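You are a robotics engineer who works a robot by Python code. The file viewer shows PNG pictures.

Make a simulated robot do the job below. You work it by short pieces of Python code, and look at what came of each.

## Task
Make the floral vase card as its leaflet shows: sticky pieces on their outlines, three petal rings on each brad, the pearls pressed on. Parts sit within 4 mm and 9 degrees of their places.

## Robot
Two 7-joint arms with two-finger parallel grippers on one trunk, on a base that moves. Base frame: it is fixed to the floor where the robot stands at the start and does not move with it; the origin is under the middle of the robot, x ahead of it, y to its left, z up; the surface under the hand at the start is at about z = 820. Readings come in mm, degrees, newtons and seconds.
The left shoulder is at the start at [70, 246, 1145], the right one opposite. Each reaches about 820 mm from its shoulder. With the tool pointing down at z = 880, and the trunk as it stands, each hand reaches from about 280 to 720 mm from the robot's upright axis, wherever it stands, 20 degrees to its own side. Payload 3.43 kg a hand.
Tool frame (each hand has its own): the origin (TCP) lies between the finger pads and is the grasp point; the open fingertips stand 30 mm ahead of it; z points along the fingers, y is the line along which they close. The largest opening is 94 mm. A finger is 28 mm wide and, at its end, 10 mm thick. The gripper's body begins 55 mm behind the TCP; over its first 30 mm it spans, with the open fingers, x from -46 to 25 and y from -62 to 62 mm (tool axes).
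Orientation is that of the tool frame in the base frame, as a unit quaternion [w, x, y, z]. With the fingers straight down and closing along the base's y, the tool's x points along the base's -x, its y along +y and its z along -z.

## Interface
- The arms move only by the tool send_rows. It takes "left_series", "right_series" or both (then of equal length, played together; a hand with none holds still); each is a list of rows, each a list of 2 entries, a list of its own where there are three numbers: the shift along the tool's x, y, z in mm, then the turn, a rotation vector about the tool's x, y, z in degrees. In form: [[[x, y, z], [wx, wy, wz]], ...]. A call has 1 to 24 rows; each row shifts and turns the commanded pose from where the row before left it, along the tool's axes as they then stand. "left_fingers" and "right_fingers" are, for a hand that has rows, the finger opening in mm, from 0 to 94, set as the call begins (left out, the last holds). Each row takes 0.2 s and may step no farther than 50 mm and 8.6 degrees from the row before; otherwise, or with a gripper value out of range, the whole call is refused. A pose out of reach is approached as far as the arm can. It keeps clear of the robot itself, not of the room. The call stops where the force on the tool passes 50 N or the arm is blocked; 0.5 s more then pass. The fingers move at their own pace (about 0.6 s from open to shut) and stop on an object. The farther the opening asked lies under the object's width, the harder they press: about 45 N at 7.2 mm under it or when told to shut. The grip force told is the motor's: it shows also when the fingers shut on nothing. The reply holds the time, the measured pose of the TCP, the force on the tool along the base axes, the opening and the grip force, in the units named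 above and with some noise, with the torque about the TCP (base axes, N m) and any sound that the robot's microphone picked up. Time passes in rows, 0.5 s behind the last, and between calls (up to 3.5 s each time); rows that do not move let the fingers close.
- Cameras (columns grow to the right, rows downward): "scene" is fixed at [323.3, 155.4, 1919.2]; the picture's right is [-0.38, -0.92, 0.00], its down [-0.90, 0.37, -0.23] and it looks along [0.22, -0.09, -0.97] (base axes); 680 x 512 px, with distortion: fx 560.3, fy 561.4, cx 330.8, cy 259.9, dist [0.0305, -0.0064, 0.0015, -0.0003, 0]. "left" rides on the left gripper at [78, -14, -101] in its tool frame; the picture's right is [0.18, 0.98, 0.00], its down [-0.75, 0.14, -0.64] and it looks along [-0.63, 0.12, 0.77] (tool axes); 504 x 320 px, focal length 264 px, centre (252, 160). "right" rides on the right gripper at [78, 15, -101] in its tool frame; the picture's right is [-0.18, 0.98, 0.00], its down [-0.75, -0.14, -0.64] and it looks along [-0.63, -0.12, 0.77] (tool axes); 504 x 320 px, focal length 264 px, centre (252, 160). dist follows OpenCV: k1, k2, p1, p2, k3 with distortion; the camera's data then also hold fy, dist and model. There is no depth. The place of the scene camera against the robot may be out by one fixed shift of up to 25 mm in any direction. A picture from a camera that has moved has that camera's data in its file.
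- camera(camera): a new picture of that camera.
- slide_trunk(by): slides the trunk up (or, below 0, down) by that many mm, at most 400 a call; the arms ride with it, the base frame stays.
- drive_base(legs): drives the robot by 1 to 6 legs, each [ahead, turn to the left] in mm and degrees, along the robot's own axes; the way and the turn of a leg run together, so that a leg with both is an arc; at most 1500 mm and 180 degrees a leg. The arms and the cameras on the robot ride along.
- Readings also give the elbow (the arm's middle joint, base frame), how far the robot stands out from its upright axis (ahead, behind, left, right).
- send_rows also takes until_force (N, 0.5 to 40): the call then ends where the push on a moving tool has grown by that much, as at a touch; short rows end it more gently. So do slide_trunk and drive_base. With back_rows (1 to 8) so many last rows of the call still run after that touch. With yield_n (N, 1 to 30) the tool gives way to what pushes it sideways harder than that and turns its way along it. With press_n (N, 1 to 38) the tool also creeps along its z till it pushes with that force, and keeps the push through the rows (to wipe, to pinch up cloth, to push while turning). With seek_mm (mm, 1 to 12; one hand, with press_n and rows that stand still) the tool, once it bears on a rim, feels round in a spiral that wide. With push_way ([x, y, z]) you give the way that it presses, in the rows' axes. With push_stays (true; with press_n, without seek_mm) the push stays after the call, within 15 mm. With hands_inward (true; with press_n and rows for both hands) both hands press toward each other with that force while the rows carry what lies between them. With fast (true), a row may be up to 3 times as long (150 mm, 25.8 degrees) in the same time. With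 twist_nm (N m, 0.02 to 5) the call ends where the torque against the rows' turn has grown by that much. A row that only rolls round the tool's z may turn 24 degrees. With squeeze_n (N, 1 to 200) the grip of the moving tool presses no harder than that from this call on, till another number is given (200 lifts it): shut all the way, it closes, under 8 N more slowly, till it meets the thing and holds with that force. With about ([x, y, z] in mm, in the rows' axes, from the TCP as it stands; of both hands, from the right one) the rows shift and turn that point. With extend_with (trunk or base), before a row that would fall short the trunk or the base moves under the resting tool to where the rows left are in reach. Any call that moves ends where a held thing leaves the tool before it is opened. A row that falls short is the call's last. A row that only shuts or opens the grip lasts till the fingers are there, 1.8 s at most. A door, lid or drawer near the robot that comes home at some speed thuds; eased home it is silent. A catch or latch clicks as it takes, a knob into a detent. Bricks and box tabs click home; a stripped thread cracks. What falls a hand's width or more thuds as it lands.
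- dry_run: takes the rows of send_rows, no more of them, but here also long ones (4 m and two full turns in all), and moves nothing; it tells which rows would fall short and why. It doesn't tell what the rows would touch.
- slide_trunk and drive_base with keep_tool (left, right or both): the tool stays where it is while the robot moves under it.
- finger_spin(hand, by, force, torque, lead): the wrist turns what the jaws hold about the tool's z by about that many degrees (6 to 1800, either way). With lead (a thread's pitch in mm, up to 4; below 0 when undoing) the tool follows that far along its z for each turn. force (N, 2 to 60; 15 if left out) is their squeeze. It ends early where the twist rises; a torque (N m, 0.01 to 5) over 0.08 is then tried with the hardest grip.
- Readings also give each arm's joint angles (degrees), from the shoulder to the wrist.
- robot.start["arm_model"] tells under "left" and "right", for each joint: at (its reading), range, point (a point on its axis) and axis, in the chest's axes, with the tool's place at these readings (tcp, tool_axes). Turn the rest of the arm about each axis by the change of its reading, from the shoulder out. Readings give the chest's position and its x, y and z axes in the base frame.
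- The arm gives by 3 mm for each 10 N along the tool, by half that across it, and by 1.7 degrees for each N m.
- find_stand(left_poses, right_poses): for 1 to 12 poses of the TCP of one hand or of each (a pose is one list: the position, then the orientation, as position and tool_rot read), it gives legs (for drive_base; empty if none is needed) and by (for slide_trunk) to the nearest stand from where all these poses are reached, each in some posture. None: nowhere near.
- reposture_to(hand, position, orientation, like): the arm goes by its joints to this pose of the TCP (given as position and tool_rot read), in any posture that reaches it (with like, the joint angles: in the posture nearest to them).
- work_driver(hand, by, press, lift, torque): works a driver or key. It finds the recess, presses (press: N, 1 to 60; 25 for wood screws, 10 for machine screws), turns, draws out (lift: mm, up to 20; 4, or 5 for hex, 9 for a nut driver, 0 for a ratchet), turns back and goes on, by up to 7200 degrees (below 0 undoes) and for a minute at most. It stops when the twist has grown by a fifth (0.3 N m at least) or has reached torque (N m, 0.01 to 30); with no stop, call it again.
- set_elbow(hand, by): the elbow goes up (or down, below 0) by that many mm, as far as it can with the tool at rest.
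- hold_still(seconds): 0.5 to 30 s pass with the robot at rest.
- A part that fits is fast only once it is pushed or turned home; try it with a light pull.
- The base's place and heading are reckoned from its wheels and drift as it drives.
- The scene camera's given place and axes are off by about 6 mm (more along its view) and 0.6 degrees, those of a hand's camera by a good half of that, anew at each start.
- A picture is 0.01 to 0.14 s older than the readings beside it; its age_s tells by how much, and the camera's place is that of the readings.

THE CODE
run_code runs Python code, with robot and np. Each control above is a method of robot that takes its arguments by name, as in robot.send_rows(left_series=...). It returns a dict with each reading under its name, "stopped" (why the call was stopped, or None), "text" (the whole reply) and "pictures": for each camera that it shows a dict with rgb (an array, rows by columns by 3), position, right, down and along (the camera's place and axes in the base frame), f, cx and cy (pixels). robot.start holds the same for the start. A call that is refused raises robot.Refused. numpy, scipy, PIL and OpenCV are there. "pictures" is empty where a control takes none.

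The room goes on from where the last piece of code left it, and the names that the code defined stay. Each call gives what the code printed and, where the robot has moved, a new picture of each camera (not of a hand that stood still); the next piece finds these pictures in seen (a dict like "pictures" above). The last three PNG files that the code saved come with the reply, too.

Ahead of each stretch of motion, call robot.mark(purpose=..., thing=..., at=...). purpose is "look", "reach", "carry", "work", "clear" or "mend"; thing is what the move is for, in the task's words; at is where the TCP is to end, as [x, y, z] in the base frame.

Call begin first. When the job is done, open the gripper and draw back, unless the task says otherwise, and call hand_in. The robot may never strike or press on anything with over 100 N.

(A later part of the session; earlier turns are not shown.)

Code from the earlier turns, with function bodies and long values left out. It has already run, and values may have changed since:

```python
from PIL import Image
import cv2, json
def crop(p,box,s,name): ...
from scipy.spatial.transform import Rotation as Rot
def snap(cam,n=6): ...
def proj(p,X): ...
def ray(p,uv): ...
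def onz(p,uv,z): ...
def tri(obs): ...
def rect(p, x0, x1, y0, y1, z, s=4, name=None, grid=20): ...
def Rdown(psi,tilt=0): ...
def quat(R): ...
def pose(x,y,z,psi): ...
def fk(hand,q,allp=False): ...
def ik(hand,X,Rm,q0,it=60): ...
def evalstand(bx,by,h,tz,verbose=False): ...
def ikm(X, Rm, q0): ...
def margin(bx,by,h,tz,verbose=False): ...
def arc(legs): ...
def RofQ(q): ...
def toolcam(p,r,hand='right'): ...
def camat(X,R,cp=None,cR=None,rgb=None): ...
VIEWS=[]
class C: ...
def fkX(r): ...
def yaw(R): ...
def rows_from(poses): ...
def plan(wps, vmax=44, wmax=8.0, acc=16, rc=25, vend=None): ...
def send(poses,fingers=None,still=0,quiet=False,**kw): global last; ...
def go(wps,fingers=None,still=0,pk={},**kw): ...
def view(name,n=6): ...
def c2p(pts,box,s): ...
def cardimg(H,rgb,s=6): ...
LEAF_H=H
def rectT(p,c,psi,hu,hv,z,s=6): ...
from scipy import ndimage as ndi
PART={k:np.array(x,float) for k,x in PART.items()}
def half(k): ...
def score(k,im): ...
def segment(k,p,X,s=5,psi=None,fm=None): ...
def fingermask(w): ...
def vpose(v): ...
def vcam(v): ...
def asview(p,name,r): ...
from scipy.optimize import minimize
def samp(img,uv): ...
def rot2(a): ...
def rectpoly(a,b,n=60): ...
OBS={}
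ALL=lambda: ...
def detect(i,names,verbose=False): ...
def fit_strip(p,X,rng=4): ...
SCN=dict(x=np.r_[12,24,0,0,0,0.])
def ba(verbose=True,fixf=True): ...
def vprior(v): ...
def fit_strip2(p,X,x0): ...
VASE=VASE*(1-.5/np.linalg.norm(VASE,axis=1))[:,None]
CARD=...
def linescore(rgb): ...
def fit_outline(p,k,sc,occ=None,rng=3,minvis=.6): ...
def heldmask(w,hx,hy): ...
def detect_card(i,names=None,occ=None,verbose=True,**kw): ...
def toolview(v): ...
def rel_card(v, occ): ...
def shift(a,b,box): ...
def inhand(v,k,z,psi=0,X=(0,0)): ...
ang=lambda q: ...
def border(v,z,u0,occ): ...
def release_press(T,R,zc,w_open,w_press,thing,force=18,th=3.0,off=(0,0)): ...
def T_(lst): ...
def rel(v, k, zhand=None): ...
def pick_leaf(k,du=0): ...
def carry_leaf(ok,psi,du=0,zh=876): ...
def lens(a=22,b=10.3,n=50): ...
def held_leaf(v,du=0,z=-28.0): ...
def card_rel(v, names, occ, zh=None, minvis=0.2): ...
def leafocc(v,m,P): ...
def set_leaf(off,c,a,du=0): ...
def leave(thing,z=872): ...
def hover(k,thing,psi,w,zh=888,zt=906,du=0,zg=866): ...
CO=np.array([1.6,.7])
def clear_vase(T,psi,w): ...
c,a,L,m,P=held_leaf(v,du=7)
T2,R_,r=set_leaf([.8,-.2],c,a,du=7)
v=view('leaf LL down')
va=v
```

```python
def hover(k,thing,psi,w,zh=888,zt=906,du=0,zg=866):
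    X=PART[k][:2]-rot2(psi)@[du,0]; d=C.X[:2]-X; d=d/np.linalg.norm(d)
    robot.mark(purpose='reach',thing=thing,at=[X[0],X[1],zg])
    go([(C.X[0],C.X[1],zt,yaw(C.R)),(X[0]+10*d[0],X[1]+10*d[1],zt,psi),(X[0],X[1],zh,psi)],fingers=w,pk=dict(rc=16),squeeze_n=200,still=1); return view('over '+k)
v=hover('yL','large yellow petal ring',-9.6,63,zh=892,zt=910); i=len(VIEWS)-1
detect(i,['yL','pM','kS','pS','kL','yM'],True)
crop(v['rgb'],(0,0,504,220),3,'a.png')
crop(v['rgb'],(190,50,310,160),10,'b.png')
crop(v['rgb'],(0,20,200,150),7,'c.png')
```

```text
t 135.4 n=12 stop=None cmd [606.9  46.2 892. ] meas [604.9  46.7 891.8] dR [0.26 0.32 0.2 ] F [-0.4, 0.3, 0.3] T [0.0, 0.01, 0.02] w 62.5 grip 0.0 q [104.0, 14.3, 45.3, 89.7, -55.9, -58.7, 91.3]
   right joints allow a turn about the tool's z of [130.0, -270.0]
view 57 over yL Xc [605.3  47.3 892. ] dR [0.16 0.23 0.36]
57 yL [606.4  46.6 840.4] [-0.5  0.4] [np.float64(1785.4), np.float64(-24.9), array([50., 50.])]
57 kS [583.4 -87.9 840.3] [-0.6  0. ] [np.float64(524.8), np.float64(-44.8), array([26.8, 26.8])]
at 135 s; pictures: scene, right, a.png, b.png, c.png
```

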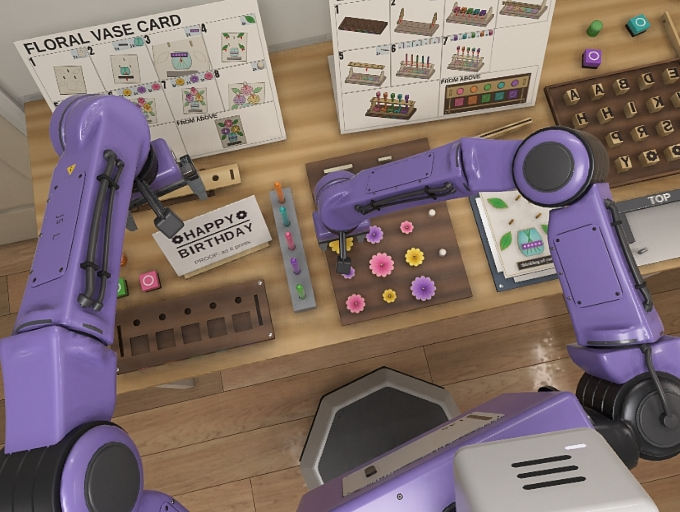

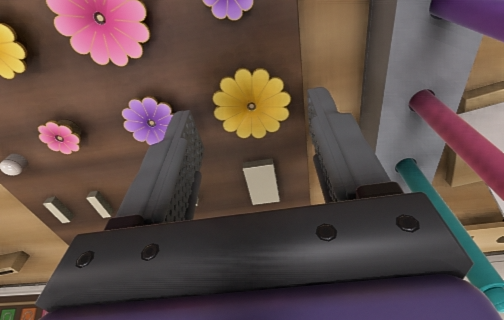

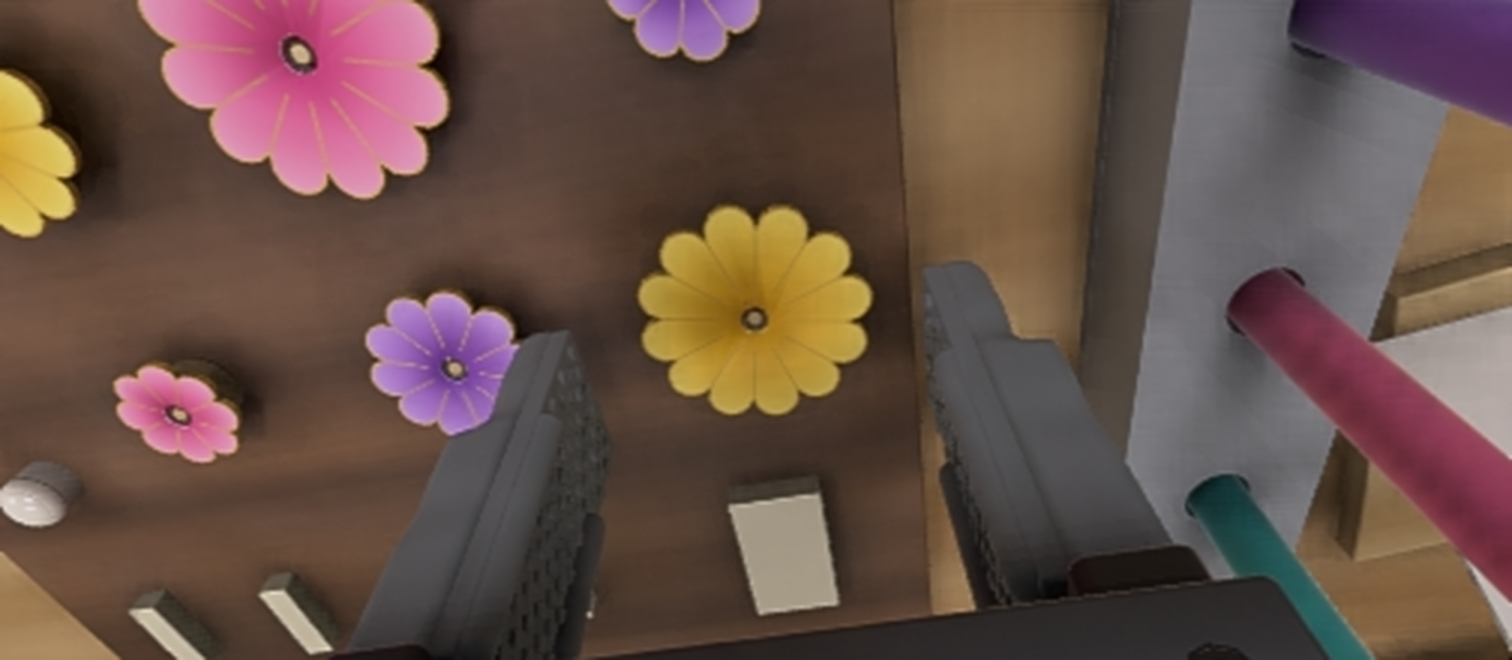

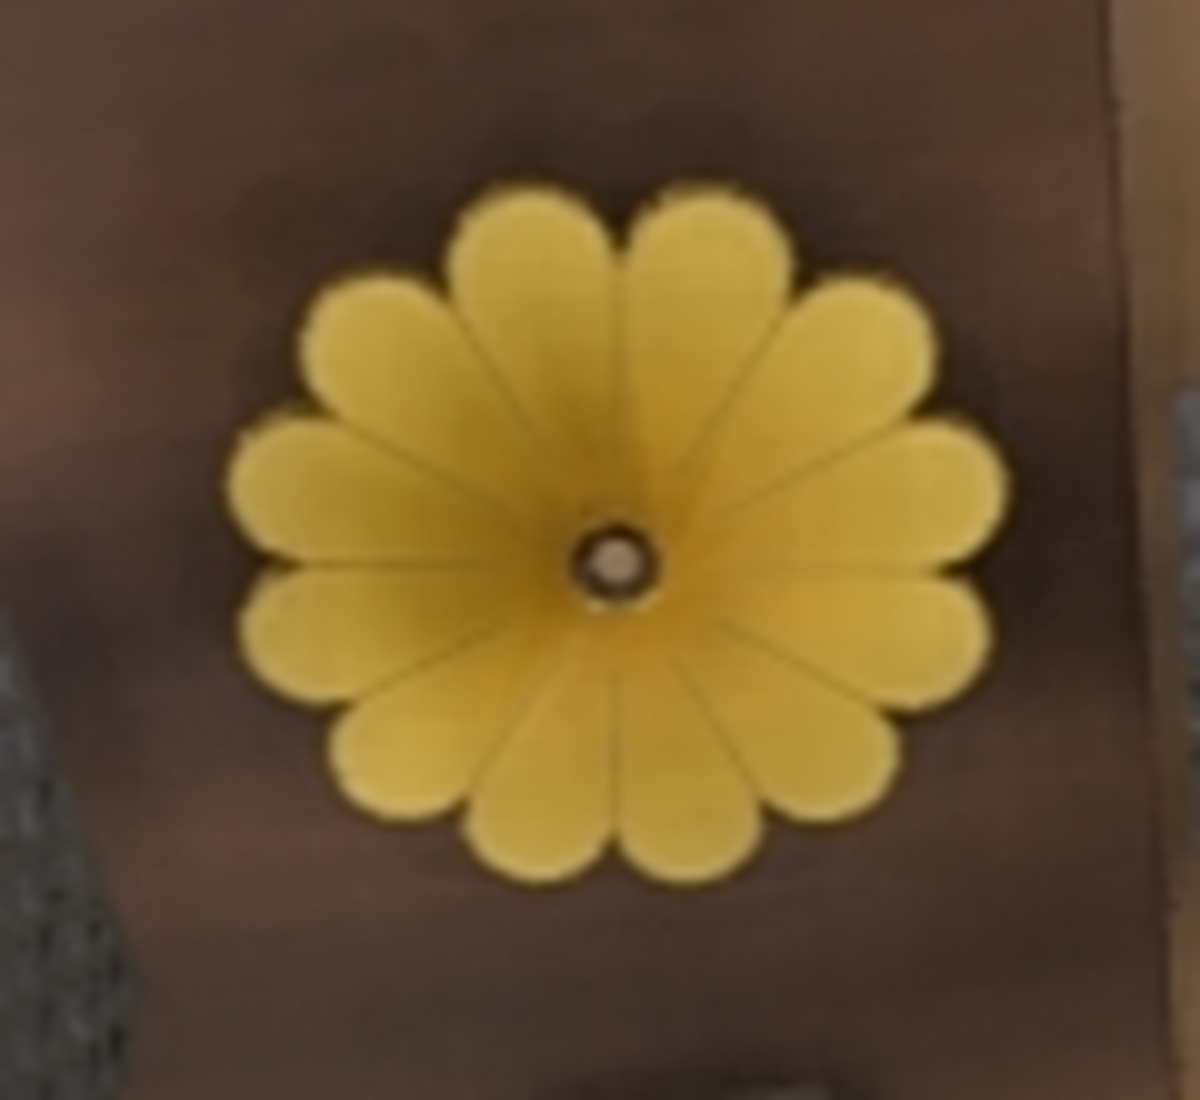

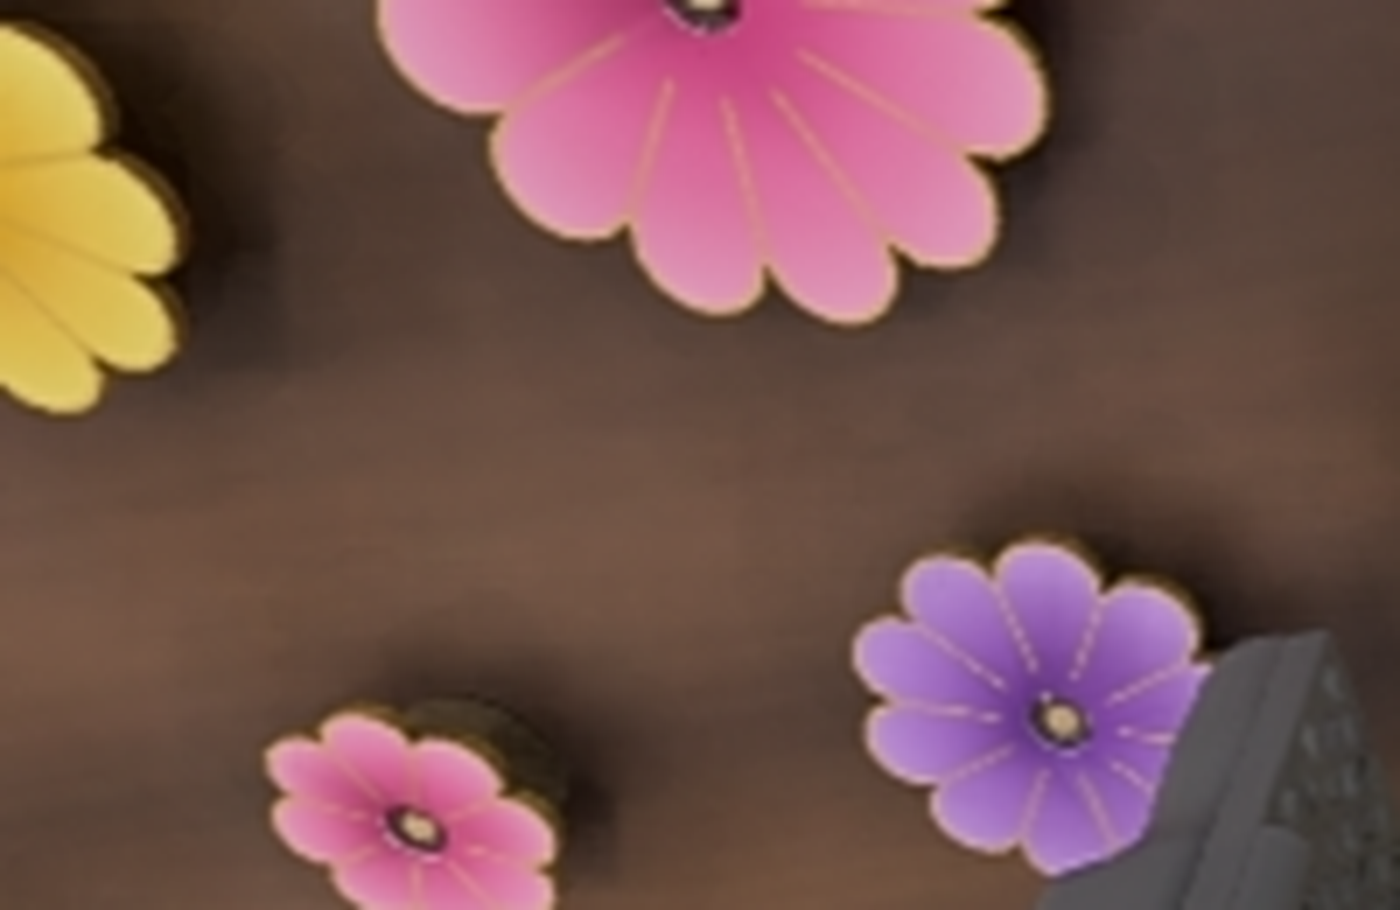

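```python
pr=ba(False) if False else None
NP=dict(L=12,M=10,S=8); RAD=dict(L=25,M=19,S=13.5)
def phase(k,p,X,psi0=-9.6):
    n=NP[k[1]]; R=RAD[k[1]]; th=np.radians(np.arange(0,360,1.)); sc=ndi.spline_filter(score(k,p['rgb'])); z=0
    for r in (R-2,R-1.2,R-.5):
        P=np.c_[X[0]+r*np.cos(th+np.radians(psi0)),X[1]+r*np.sin(th+np.radians(psi0)),np.full(360,X[2])]
        z=z+(samp(sc,proj(p,P))*np.exp(1j*n*th)).mean()
    return round(np.degrees(np.angle(z))/n,1),round(abs(z),1)
RINGS=['yL','pL','kL','yM','pM','kM','yS','pS','kS']
for k in RINGS:
    out=[('s',phase(k,SCN['cam'],PART[k]))]
    for (i,kk) in OBS:
        if kk==k:
            p=vcam(ALL()[i]); out.append((i,phase(k,p,onz(p,OBS[i,k][0],PART[k][2]))))
    print(k,[(a,float(b[0]),float(b[1])) for a,b in out])
# leaflet
lim=cardimg(LEAF_H,VIEWS[2]['rgb']); g=ndi.spline_filter(lim.astype(float).mean(2))
for nm,(cx,cy) in dict(k=(480,234),p=(312,518),y=(650,513)).items():
    th=np.radians(np.arange(0,360,1.)); o=[]
    for n,rs in ((12,(23.5,25,26)),(12,(21,)),(10,(18.5,19.5)),(10,(16,)),(8,(13,14)),(8,(10.5,))):
        z=np.mean([(samp(g,np.c_[cx-6*r*np.sin(th),cy-6*r*np.cos(th)])*np.exp(1j*n*th)).mean() for r in rs]); o.append((n,rs[0],float(round(np.degrees(np.angle(z))/n,1)),float(round(abs(z),1))))
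    print(nm,o)
Image.fromarray(rectT(vcam(v),PART['yL'],-9.6,30,30,840.4,16)[0]).save('a.png')
crop(VIEWS[45]['rgb'],(430,140,504,290),8,'b.png')
```

```text
yL [('s', 3.8, 99.5), (57, 3.9, 91.4)]
pL [('s', -13.0, 94.4)]
kL [('s', -0.2, 93.5), (0, -0.3, 90.5)]
yM [('s', -3.7, 86.9), (0, -3.9, 80.0)]
pM [('s', 16.2, 73.9), (0, 15.9, 69.4)]
kM [('s', -1.4, 71.8), (-1, -1.1, 74.2)]
yS [('s', -22.0, 57.5), (-1, -21.9, 63.3)]
pS [('s', 5.3, 52.7), (-1, 5.4, 54.7), (0, 6.0, 51.3)]
kS [('s', -11.2, 49.9), (0, -11.5, 46.5), (57, -11.0, 72.7)]
k [(12, 23.5, -13.5, 4.1), (12, 21, 1.4, 7.1), (10, 18.5, -17.5, 0.7), (10, 16, -3.7, 7.2), (8, 13, -21.1, 1.1), (8, 10.5, -17.0, 3.2)]
p [(12, 23.5, -14.4, 3.3), (12, 21, 1.5, 4.5), (10, 18.5, -16.9, 0.6), (10, 16, -0.1, 6.4), (8, 13, -14.0, 1.1), (8, 10.5, -12.7, 2.5)]
y [(12, 23.5, -9.1, 1.7), (12, 21, 1.4, 9.1), (10, 18.5, -7.9, 1.2), (10, 16, -3.0, 9.2), (8, 13, 14.2, 1.4), (8, 10.5, -14.5, 5.6)]
at 135 s; pictures: a.png, b.png
```

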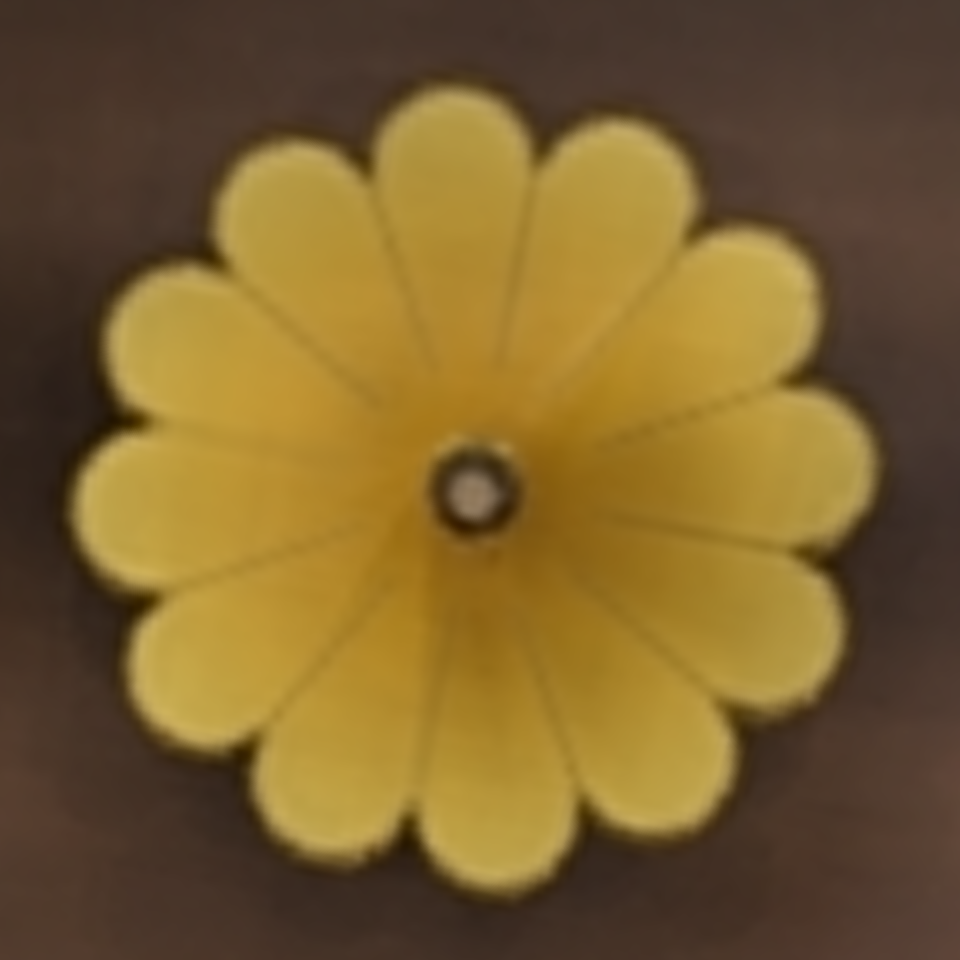

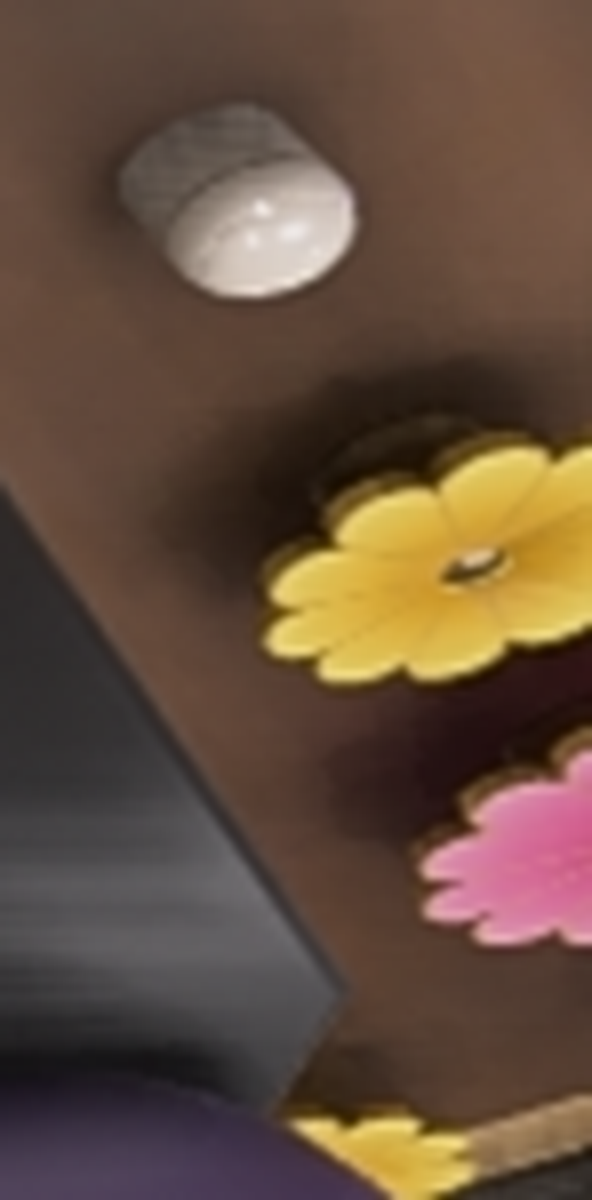

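```python
HU,HV=91.,66.
def borderpts(hu=None,hv=None):
    hu=hu or HU; hv=hv or HV
    a=np.arange(-hu+3,hu-2.9,.6); b=np.arange(-hv+3,hv-2.9,.6)
    return np.r_[np.c_[a,np.full(len(a),hv)],np.c_[a,np.full(len(a),-hv)],np.c_[np.full(len(b),hu),b],np.c_[np.full(len(b),-hu),b]]
def c2w(x,Q):
    Q=np.atleast_2d(Q); z=Q[:,2] if Q.shape[1]==3 else 0*Q[:,0]
    return np.c_[Q[:,:2]@rot2(x[3]).T+x[:2],x[2]+z]
def goldline(rgb):
    f=rgb.astype(np.float32); L=f.mean(2); cl=cv2.morphologyEx(L,cv2.MORPH_CLOSE,np.ones((5,5),np.uint8))
    return ndi.spline_filter(ndi.gaussian_filter(np.clip((cl-L)/np.maximum(cl,60)*100,0,25),.6))
def visible(p,W,occ):
    uv=proj(p,W); ui=np.clip(np.round(uv).astype(int),0,[503,319])
    return (uv[:,0]>3)&(uv[:,0]<500)&(uv[:,1]>3)&(uv[:,1]<316)&~occ[ui[:,1],ui[:,0]]&((W-p['position'])@p['along']>0)
def nm(cost,x0,steps):
    return minimize(cost,x0,method='Nelder-Mead',options=dict(initial_simplex=np.r_[x0[None],x0+np.diag(steps)],xatol=.003,fatol=.0005,maxiter=1500))
def fit_card(p,occ,x0,extra=None,rng=1.6):
    sc=goldline(p['rgb']); Q=np.c_[borderpts(),np.zeros(len(borderpts()))]
    if extra is not None: Q=np.r_[Q,extra]
    occ=ndi.binary_dilation(occ,iterations=3); Q=Q[visible(p,c2w(x0,Q),occ)]
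    cost=lambda x:-samp(sc,proj(p,c2w(x,Q))).mean()+.15*((x[2]-x0[2])**2)+.02*((x[:2]-x0[:2])**2).sum()
    best=min((cost(x0+[a,b,c,0]),a,b,c) for a in np.arange(-rng,rng+.1,.4) for b in np.arange(-rng,rng+.1,.4) for c in (-.7,0,.7))
    o=nm(cost,x0+[best[1],best[2],best[3],0],[.2,.2,.3,.1]); return o.x,-o.fun,Q
cc=PART['o_strip'][:2]+rot2(-9.6)@[76.7,0]; XC=np.r_[cc,829.1,-9.6]; print(XC)
# size of the border, and outlines in the card's axes
for j in (6,55,50):
    v_=VIEWS[j]; p=vcam(v_); occ=heldmask(v_['w'],8 if j==6 else 30,40 if j==6 else 11); x,s,Q=fit_card(p,occ,XC-([1.6,.7,0,0] if j==6 else np.zeros(4)))
    sc=goldline(p['rgb']); ok=visible(p,c2w(x,borderpts()),ndi.binary_dilation(occ,iterations=3)); n=len(ok)
    def cost(y):
        B=borderpts()*[y[4]/HU,1]; return -samp(sc,proj(p,c2w(y[:4],B[ok]))).mean()
    o=nm(cost,np.r_[x,HU],[.2,.2,.3,.1,.3]); print(j,x.round(2),round(s,1),o.x.round(2),round(-o.fun,1))
    if j==6:
        CLOC={}
        for k in ('o_UL','o_UR','o_strip'):
            Xk=PART[k].copy(); PART[k]=np.r_[Xk[:2]-CO,o.x[2]]; f_=fit_outline(p,k,linescore(v_['rgb']),occ); PART[k]=Xk
            print(k,rot2(-o.x[3])@(f_['c'][:2]-o.x[:2]),f_['x'][2]-o.x[3],f_['x'][3])
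for k in CARD: print(k,(rot2(9.6)@(PART[k][:2]-cc)).round(1))
```

```text
[ 497.80750929 -311.98037782  829.1          -9.6       ]
6 [ 496.14 -312.73  829.23   -9.65] 11.3 [ 495.8  -312.59  829.63   -9.63   90.74] 11.3
o_UL [57.83350192 39.81097047] 54.902644168951106 0.9722750461155629
o_UR [ 57.84827516 -39.83470062] -54.56954947649934 0.9733083749026687
o_strip [-7.64810671e+01 -5.38112963e-03] 0.005113183444972691 0.9960005577920021
55 [ 497.58 -311.4   828.96   -9.62] 15.3 [ 497.87 -311.5   828.82   -9.61   91.32] 15.4
50 [ 497.39 -312.88  829.53   -9.61] 17.4 [ 497.41 -312.91  829.57   -9.62   91.02] 17.4
o_strip [-76.7  -0. ]
o_vase [-34.1  -0. ]
o_UL [58.4 40. ]
o_UR [ 58.2 -40. ]
o_LL [-21.6  47. ]
o_LR [-21.7 -46.8]
at 135 s; pictures: none, as the robot has not moved
```

```python
LOC=dict(o_UL=(58,40,55),o_UR=(58,-40,-55),o_LL=(-22,47,140),o_LR=(-22,-47,-140))
def outl(names): return np.concatenate([np.c_[lens(21.7,10.2,40)@rot2(LOC[k][2]).T+LOC[k][:2],np.zeros(80)] for k in names])
def brass(rgb):
    f=rgb.astype(float)+8; return np.clip(((f[...,0]-f[...,2])/f[...,0]-.1)/.45,0,1)
def brad_render(p,B,z0,r,h,box,ss=4):
    th=np.linspace(0,2*np.pi,24,endpoint=False); ring=lambda r_,z:np.c_[B[0]+r_*np.cos(th),B[1]+r_*np.sin(th),np.full(24,z)]
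    uv=proj(p,np.r_[ring(r,z0),ring(r,z0+h-1.2),ring(r*.5,z0+h)])
    m=np.zeros(((box[3]-box[1])*ss,(box[2]-box[0])*ss),np.uint8)
    q=((uv-box[:2]+.5)*ss-.5)*16; cv2.fillConvexPoly(m,cv2.convexHull(np.round(q).astype(np.int32)),255,cv2.LINE_AA,4)
    return cv2.GaussianBlur(cv2.resize(m,None,fx=1/ss,fy=1/ss,interpolation=cv2.INTER_AREA).astype(np.float32)/255,(0,0),.7)
BR=dict(L=np.array([12,28.]),R=np.array([12,-28.]),T=np.array([58,0.]))
use={6:('LRT',['o_UL','o_UR'],(8,40)),39:('RT',['o_LR'],(26,11)),40:('RT',['o_LR'],(26,11)),41:('RT',['o_LR'],(26,11)),45:('LT',['o_LL'],(26,11)),46:('LT',['o_LL'],(26,11)),50:('R',['o_LL'],(30,11)),17:('R',['o_LL','o_LR'],(28,25))}
FITS={}
for j,(bs,ex,hm) in use.items():
    v_=VIEWS[j]; p=vcam(v_); occ=heldmask(v_['w'],*hm); x,s,Q=fit_card(p,occ,XC-([1.6,.7,0,0] if j<20 else np.zeros(4)),outl(ex)); FITS[j]=(p,x); print(j,x.round(2),round(s,1),len(Q))
def brad_cost(b,y,js):
    c=0
    for j in js:
        p,x=FITS[j]; W=c2w(x,[[*BR[b],0],[*BR[b],26]]); uv=proj(p,W); box=np.r_[np.floor(uv.min(0)-6),np.ceil(uv.max(0)+7)].astype(int); box[:2]=np.maximum(box[:2],0)
        g=brass(p['rgb'])[box[1]:box[3],box[0]:box[2]]; m=brad_render(p,c2w(x,y[:2])[0],x[2],y[2],y[3],box); c+=((g-m)**2).sum()
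    return c
for b in 'LRT':
    js=[j for j in use if b in use[j][0]]
    o=nm(lambda y:brad_cost(b,y,js),np.r_[BR[b],2,26],[.5,.5,.2,1]); print(b,o.x.round(2),round(o.fun,1))
    print('   ',[(j,nm(lambda y:brad_cost(b,np.r_[y,o.x[2:]],[j]),o.x[:2],[.3,.3]).x.round(2).tolist()) for j in js])
```

```text
6 [ 496.15 -312.73  829.21   -9.64] 11.1 892
39 [ 499.21 -311.73  829.42   -9.61] 16.8 361
40 [ 498.63 -311.61  830.06   -9.71] 17.2 329
41 [ 498.26 -312.27  828.86   -9.61] 17.2 372
45 [ 498.71 -312.78  829.15   -9.63] 16.8 338
46 [ 498.1  -312.71  829.84   -9.64] 17.9 330
50 [ 497.39 -312.88  829.51   -9.62] 17.0 451
17 [ 496.77 -312.64  829.29   -9.66] 18.0 367
L [12.1  28.12  2.19 22.09] 4.8
    [(6, [12.56, 28.04]), (45, [12.1, 28.12]), (46, [12.1, 28.12])]
R [ 11.99 -27.9    2.18  22.64] 15.1
    [(6, [12.4, -27.88]), (39, [11.99, -27.97]), (40, [11.93, -27.93]), (41, [12.02, -27.96]), (50, [12.1, -27.88]), (17, [12.22, -27.87])]
T [5.793e+01 1.000e-02 2.240e+00 2.221e+01] 13.2
    [(6, [58.4, 0.05]), (39, [57.96, -0.08]), (40, [57.92, -0.01]), (41, [57.98, -0.12]), (45, [58.03, 0.08]), (46, [58.04, 0.1])]
at 135 s; pictures: none, as the robot has not moved
```

```python
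PH=dict(yL=3.9,pL=-13,kL=-.2,yM=-3.8,pM=16,kM=-1.2,yS=-22,pS=5.5,kS=-11.2)
XC=np.array([497.9,-312.2,829.2,-9.63])
def pick_ring(k,psi,zg=868.0,sq=10):
    o=rel(VIEWS[-1],k); print('rel',o['c'].round(2),o['ext'])
    T=C.X[:2]+rot2(yaw(C.R))@o['c'][:2]
    go([(T[0],T[1],zg,psi)],pk=dict(acc=7,vmax=20,wmax=5),quiet=True); v=view('at '+k)
    r=send([],fingers=0,still=1,squeeze_n=sq); v=view(k+' held')
    assert abs(r['right_gripper_width']-2*RAD[k[1]]+1.5)<3.5
def carry_to(b,psi,thing,zh=890,zt=910,zend=862,c=(0,0)):
    T=c2w(XC,BR[b])[0,:2]-rot2(psi)@c
    robot.mark(purpose='carry',thing=thing,at=[T[0],T[1],zend])
    d=(C.X[:2]-T); d=d/np.linalg.norm(d)
    go([(C.X[0],C.X[1],zt,yaw(C.R)),(T[0]+6*d[0],T[1]+6*d[1],zt,psi),(T[0],T[1],zh,psi)],pk=dict(rc=20),still=2); return view('over brad '+b)
pick_ring('yL',-9.6-11.1)
v=carry_to('R',-24.6,'large yellow petal ring')
crop(VIEWS[-2]['rgb'],(170,60,330,180),7,'a.png')
crop(v['rgb'],(0,0,504,220),3,'b.png')
```

```text
rel [  1.88  -0.37 -51.89] (np.float64(50.4), np.float64(50.2))
view 58 at yL Xc [606.7  45.9 869.1] dR [-0.1   0.09  0.23]
t 138.4 n=1 stop=None cmd [608.7  45.5 868. ] meas [608.1  46.2 867.8] dR [-0.09  0.13  0.42] F [0.0, 0.1, -0.5] T [0.02, -0.01, -0.01] w 47.0 grip 10.0 q [100.3, 12.1, 43.5, 85.9, -57.5, -55.7, 101.0]
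   left_mean force [0.17, -0.1, -0.04]
   right_mean force [-0.01, -0.1, 0.07]
   right joints allow a turn about the tool's z of [120.0, -280.0]
view 59 yL held Xc [608.5  46.3 868.4] dR [-0.03 -0.    0.26]
t 141.7 n=15 stop=None cmd [ 505.  -341.8  890. ] meas [ 504.8 -341.6  890.2] dR [-0.14 -0.09  0.23] F [-0.3, -0.5, -0.7] T [-0.02, -0.02, 0.01] w 47.0 grip 10.2 q [156.7, 74.3, -13.9, 111.5, -73.7, -58.2, 65.9]
   left_mean force [0.05, -0.06, 0.12]
   right_mean force [0.43, -0.41, -0.19]
   right joints allow a turn about the tool's z of [220.0, -240.0]
view 60 over brad R Xc [ 503.7 -341.4  890.5] dR [-0.11 -0.15  0.12]
at 142 s; pictures: scene, right, a.png, b.png
```

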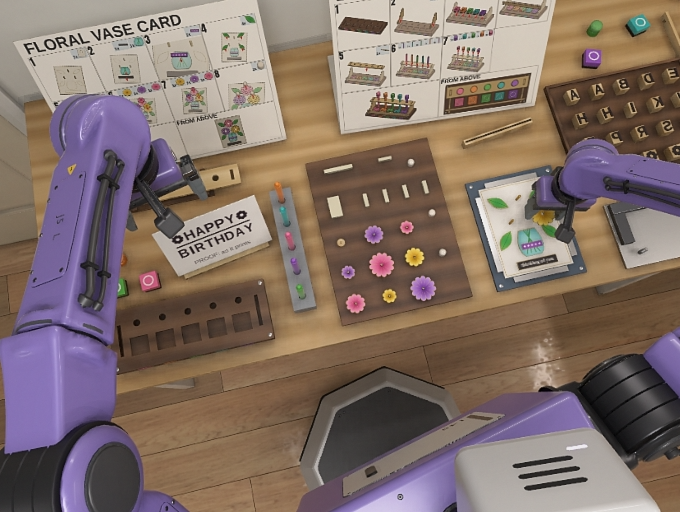

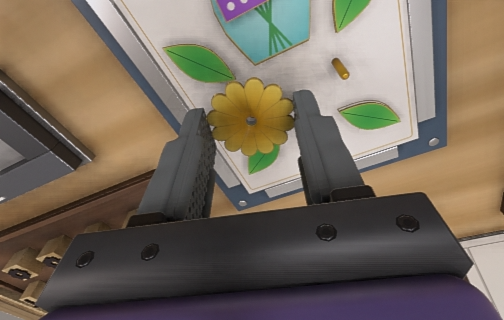

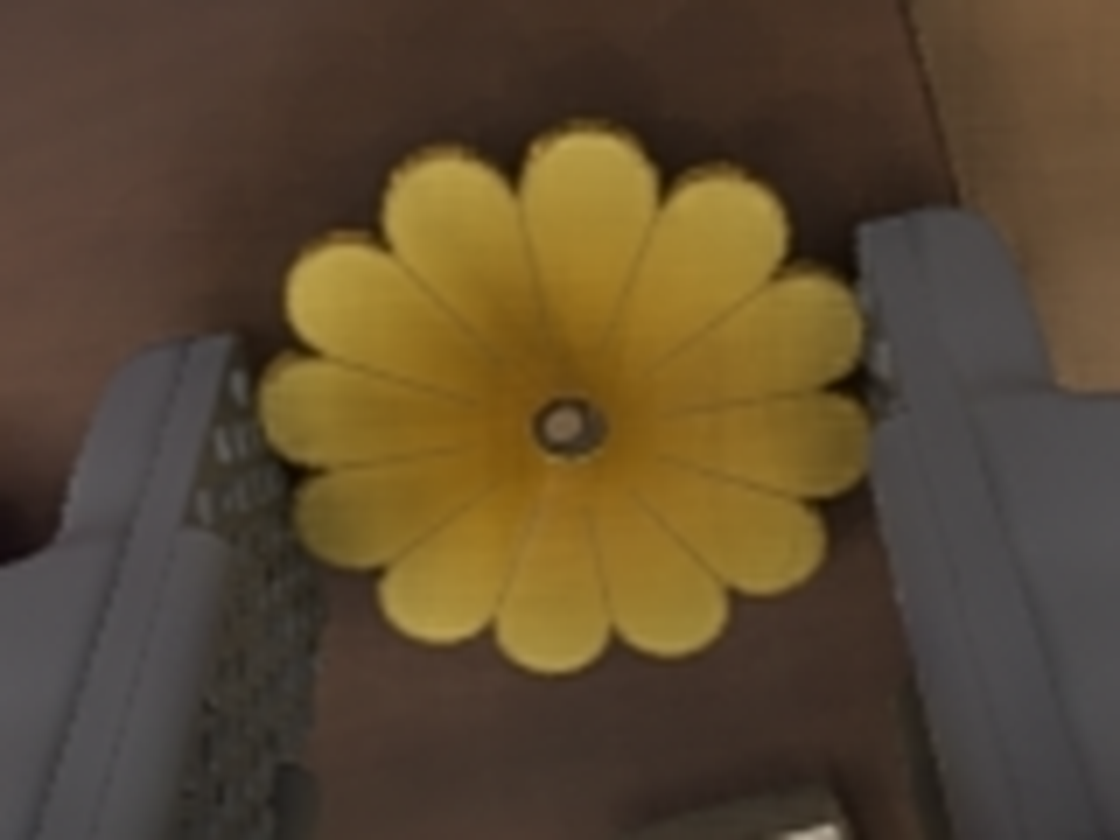

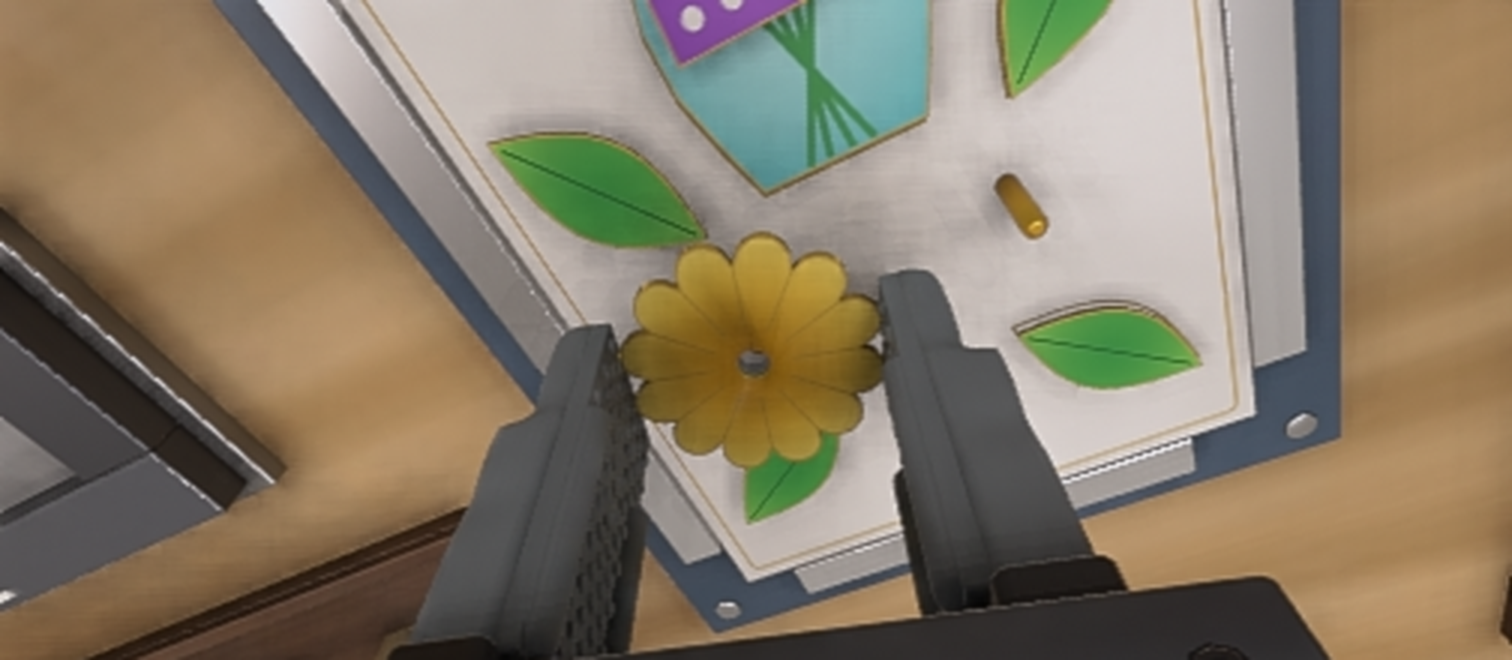

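```python
def ringscore(k,rgb):
    f=rgb.astype(float)+6; r,g,b=f[...,0],f[...,1],f[...,2]
    if k[0]=='y': return (r+g)/2-b
    if k[0]=='k': return r-g+.3*(b-g)
    return b-g+.3*(r-g)
def fit_hole(k,v,z=-27.9,c0=(0,0)):
    tv=toolview(v); sc=ndi.spline_filter(ndi.gaussian_filter(ringscore(k,v['rgb']),.5)); th=np.linspace(0,2*np.pi,48,endpoint=False)
    def S(c,r): return samp(sc,proj(tv,np.c_[c[0]+r*np.cos(th),c[1]+r*np.sin(th),np.full(48,z)])).mean()
    cost=lambda x:S(x,x[2]-.6)-S(x,x[2]+.6)
    best=min((cost(np.array([c0[0]+a,c0[1]+b,2.9])),a,b) for a in np.arange(-3,3.1,.4) for b in np.arange(-1.2,1.3,.4))
    o=nm(cost,np.array([c0[0]+best[1],c0[1]+best[2],2.9]),[.2,.2,.1]); return o.x,-o.fun
def fit_petals(k,v,z=-27.9,c0=(0,0)):
    n=NP[k[1]]; R=RAD[k[1]]; rho=R*np.sin(np.pi/n)/(1+np.sin(np.pi/n)); tv=toolview(v)
    sc=ndi.spline_filter(ndi.gaussian_filter(ringscore(k,v['rgb']),.5)); be=np.radians(np.linspace(-55,55,9))
    def pts_(x,d):
        a=np.radians(x[2])+2*np.pi*np.arange(n)/n; A,B=np.meshgrid(a,be)
        q=np.c_[((x[3]-rho)*np.cos(A)+(rho+d)*np.cos(A+B)).ravel(),((x[3]-rho)*np.sin(A)+(rho+d)*np.sin(A+B)).ravel()]+x[:2]
        return np.c_[q,np.full(len(q),z)]
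    ok=~fingermask(v['w']+3)[tuple(np.round(proj(tv,pts_(np.array([*c0,0,R]),0))).astype(int).T[::-1])]
    cost=lambda x:(samp(sc,proj(tv,pts_(x,.5)))-samp(sc,proj(tv,pts_(x,-.5)))).mean()
    best=min((cost(np.array([*c0,a,R-.3])),a) for a in np.arange(-180/n,180/n,1.))
    o=nm(cost,np.array([*c0,best[1],R-.3]),[.2,.2,.5,.1]); return o.x,-o.fun
def ringocc(v,R):
    m=fingermask(v['w']).astype(np.uint8); th=np.linspace(0,2*np.pi,36)
    P=np.r_[np.c_[(R+1)*np.cos(th),(R+1)*np.sin(th),np.full(36,-27)],np.c_[(R+1)*np.cos(th),(R+1)*np.sin(th),np.full(36,-31)]]
    cv2.fillConvexPoly(m,cv2.convexHull(np.round(proj(toolview(v),P)).astype(np.int32)),1); return m>0
def meascam(v):
    R=Rot.concatenate([v['Rc'],v['Rm']]).mean(); return camat(v['Xcmd'],R,rgb=v['rgb']),R
def locate(v,R,show=None,extra=None):
    p,Rm=meascam(v); occ=ringocc(v,R); x,s,Q=fit_card(p,occ,XC,extra,rng=2.4)
    side=[(np.abs(Q[:,1]-HV)<.01).sum(),(np.abs(Q[:,1]+HV)<.01).sum(),(np.abs(Q[:,0]-HU)<.01).sum(),(np.abs(Q[:,0]+HU)<.01).sum()]
    print('card',x.round(2),'score',round(s,1),'pts',[int(a) for a in side],len(Q))
    if show:
        big=cv2.resize(v['rgb'][:220],None,fx=3,fy=3,interpolation=cv2.INTER_CUBIC)
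        for u in proj(p,c2w(x,Q[::8])): cv2.circle(big,(int(u[0]*3+1.5),int(u[1]*3+1.5)),1,(255,0,0),-1)
        for b in BR:
            for u in proj(p,c2w(x,[[*BR[b],0],[*BR[b],22.5]])): cv2.circle(big,(int(u[0]*3+1.5),int(u[1]*3+1.5)),2,(0,0,255),-1)
        Image.fromarray(big).save(show)
    return p,Rm,x
BR=dict(L=np.array([12,28.05]),R=np.array([12,-27.95]),T=np.array([58,0.]))
for j in (58,59,60):
    h,s=fit_hole('yL',VIEWS[j]); pe,s2=fit_petals('yL',VIEWS[j],c0=h[:2]); print(j,h.round(2),round(s),pe.round(2),round(s2))
p,Rm,x=locate(v,25,'a.png'); FITS[60]=(p,x)
print('brad L check',nm(lambda y:brad_cost('L',np.r_[y,2.2,22.3],[60]),BR['L'],[.3,.3]).x.round(2))
```

```text
58 [-1.82 -0.18  2.94] 35 [ -1.71  -0.23 -15.19  24.99] 33
59 [-2.    0.05  2.95] 32 [ -1.97  -0.04 -14.99  25.05] 30
60 [-2.07  0.08  2.91] 42 [ -2.12   0.05 -14.96  24.82] 29
card [ 498.49 -312.15  829.52   -9.66] score 14.6 pts [152, 168, 110, 0] 430
brad L check [12.13 28.  ]
at 142 s; pictures: a.png
```

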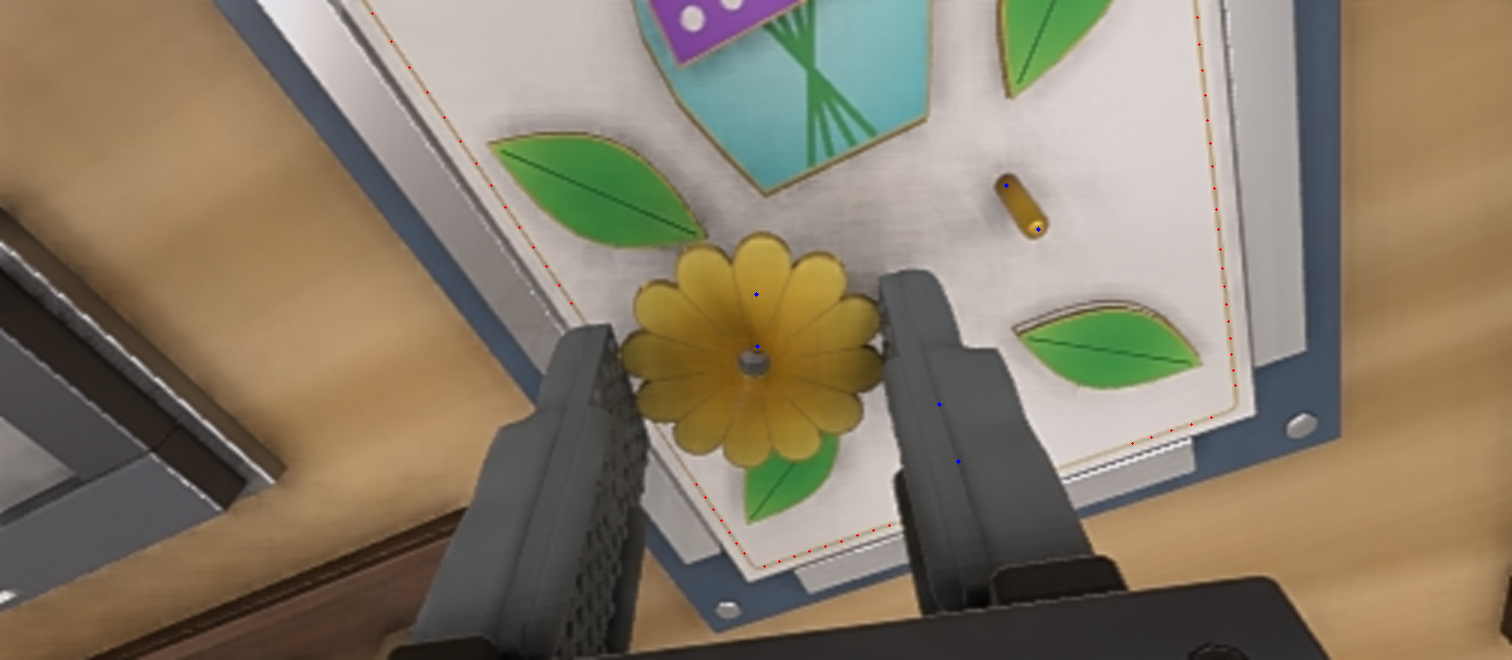

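```python
def ring_err(v,b,c,R,show=None,extra=None,zr=-32):
    p,Rm,x=locate(v,R,show,extra)
    hole=v['Xcmd']+(Rm*Rdown(0).inv()).apply([c[0],c[1],zr]); B=c2w(x,[*BR[b],22.5])[0]
    print('err',(B-hole).round(2)); return (B-hole),x
c=np.array([-2.05,.05]); e,x=ring_err(v,'R',c,25)
T=C.X[:2]+e[:2]*.85
send([(np.r_[T,z],C.R) for z in (888.5,886.5)],still=2); v=view('near brad R')
e,x=ring_err(v,'R',c,25)
crop(v['rgb'],(170,60,330,180),7,'a.png')
```

```text
card [ 498.49 -312.15  829.52   -9.66] score 14.6 pts [152, 168, 110, 0] 430
err [ 2.36 -0.73 -5.97]
t 142.7 n=4 stop=None cmd [ 507.1 -342.4  886.5] meas [ 507.8 -342.5  886.4] dR [-0.14 -0.09  0.23] F [0.2, 0.4, -0.5] T [0.02, -0.01, -0.01] w 47.0 grip 9.2 q [151.8, 71.9, -11.0, 110.6, -72.8, -54.9, 64.8]
   left_mean force [-0.13, -0.11, 0.15]
   right_mean force [0.04, -0.29, 0.17]
   right joints allow a turn about the tool's z of [220.0, -240.0]
view 61 near brad R Xc [ 506.5 -342.   885.9] dR [-0.08 -0.04  0.18]
card [ 498.07 -312.19  829.82   -9.58] score 14.9 pts [150, 170, 111, 0] 431
err [ 0.01 -0.15 -2.18]
at 143 s; pictures: scene, right, a.png
```

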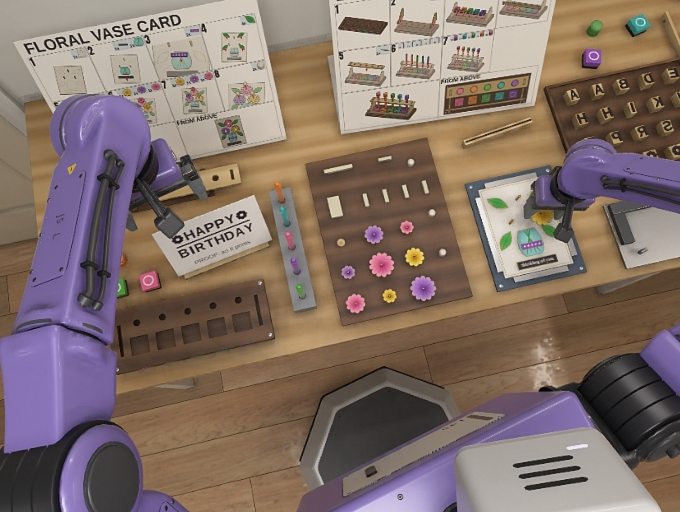

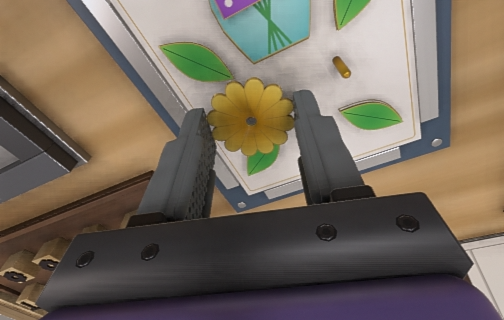

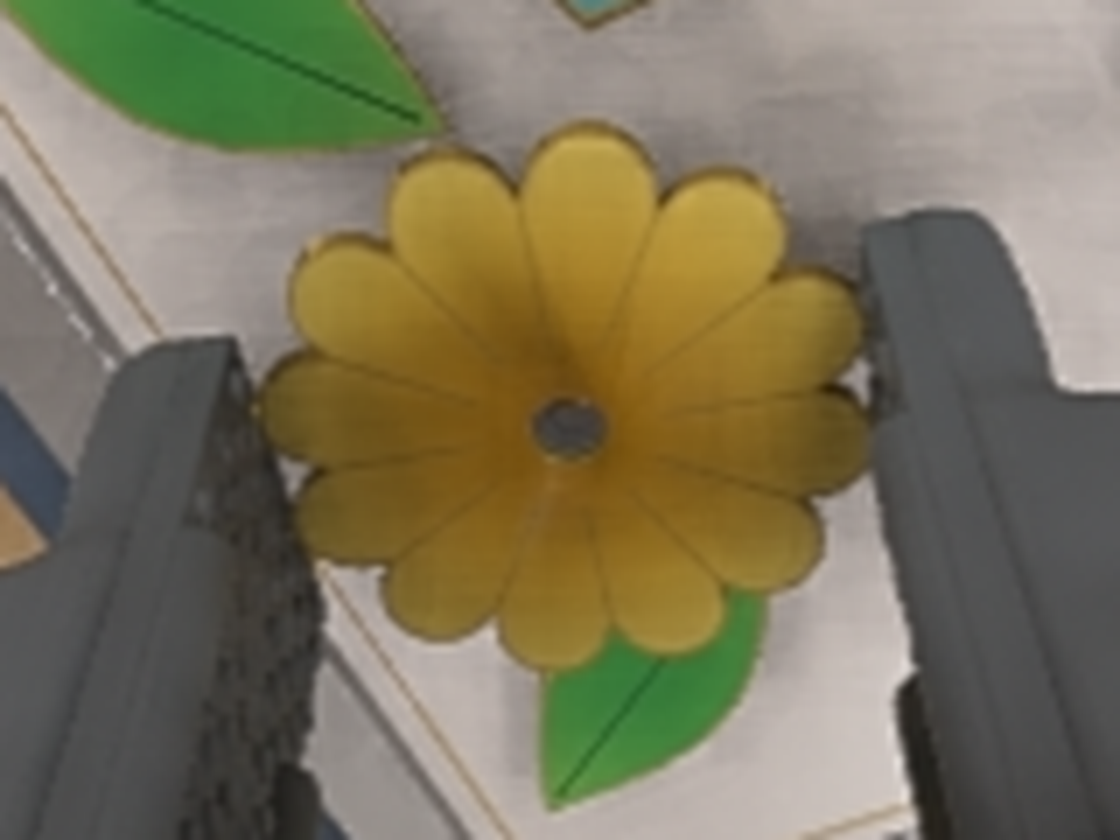

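```python
T=C.X[:2]+e[:2]
r=send([(np.r_[T,z],C.R) for z in (883,879,874,869,865,862.3)],still=2,until_force=5); v=view('yL down')
h,s=fit_hole('yL',v); print(h.round(2),fit_petals('yL',v,c0=c)[0].round(2))
e,x=ring_err(v,'R',c,25)
crop(v['rgb'],(170,60,330,180),7,'a.png')
```

```text
t 144.4 n=8 stop=None cmd [ 507.1 -342.6  862.3] meas [ 508.2 -341.8  863. ] dR [-0.14 -0.09  0.23] F [0.4, 0.1, 1.0] T [0.0, -0.02, 0.01] w 47.0 grip 9.6 q [140.9, 73.6, -2.6, 108.0, -75.9, -53.1, 65.3]
   left_mean force [0.12, -0.17, 0.56]
   right_mean force [-0.22, -0.02, 0.15]
   right joints allow a turn about the tool's z of [220.0, -240.0]
view 62 yL down Xc [ 507.7 -342.2  862.2] dR [-0.13 -0.13  0.23]
[-1.87  2.44  1.14] [-1.970e+00  2.000e-02 -1.494e+01  2.494e+01]
card [ 497.53 -312.49  829.63   -9.61] score 17.0 pts [157, 167, 57, 0] 381
err [-0.58 -0.29 21.84]
at 144 s; pictures: scene, right, a.png
```

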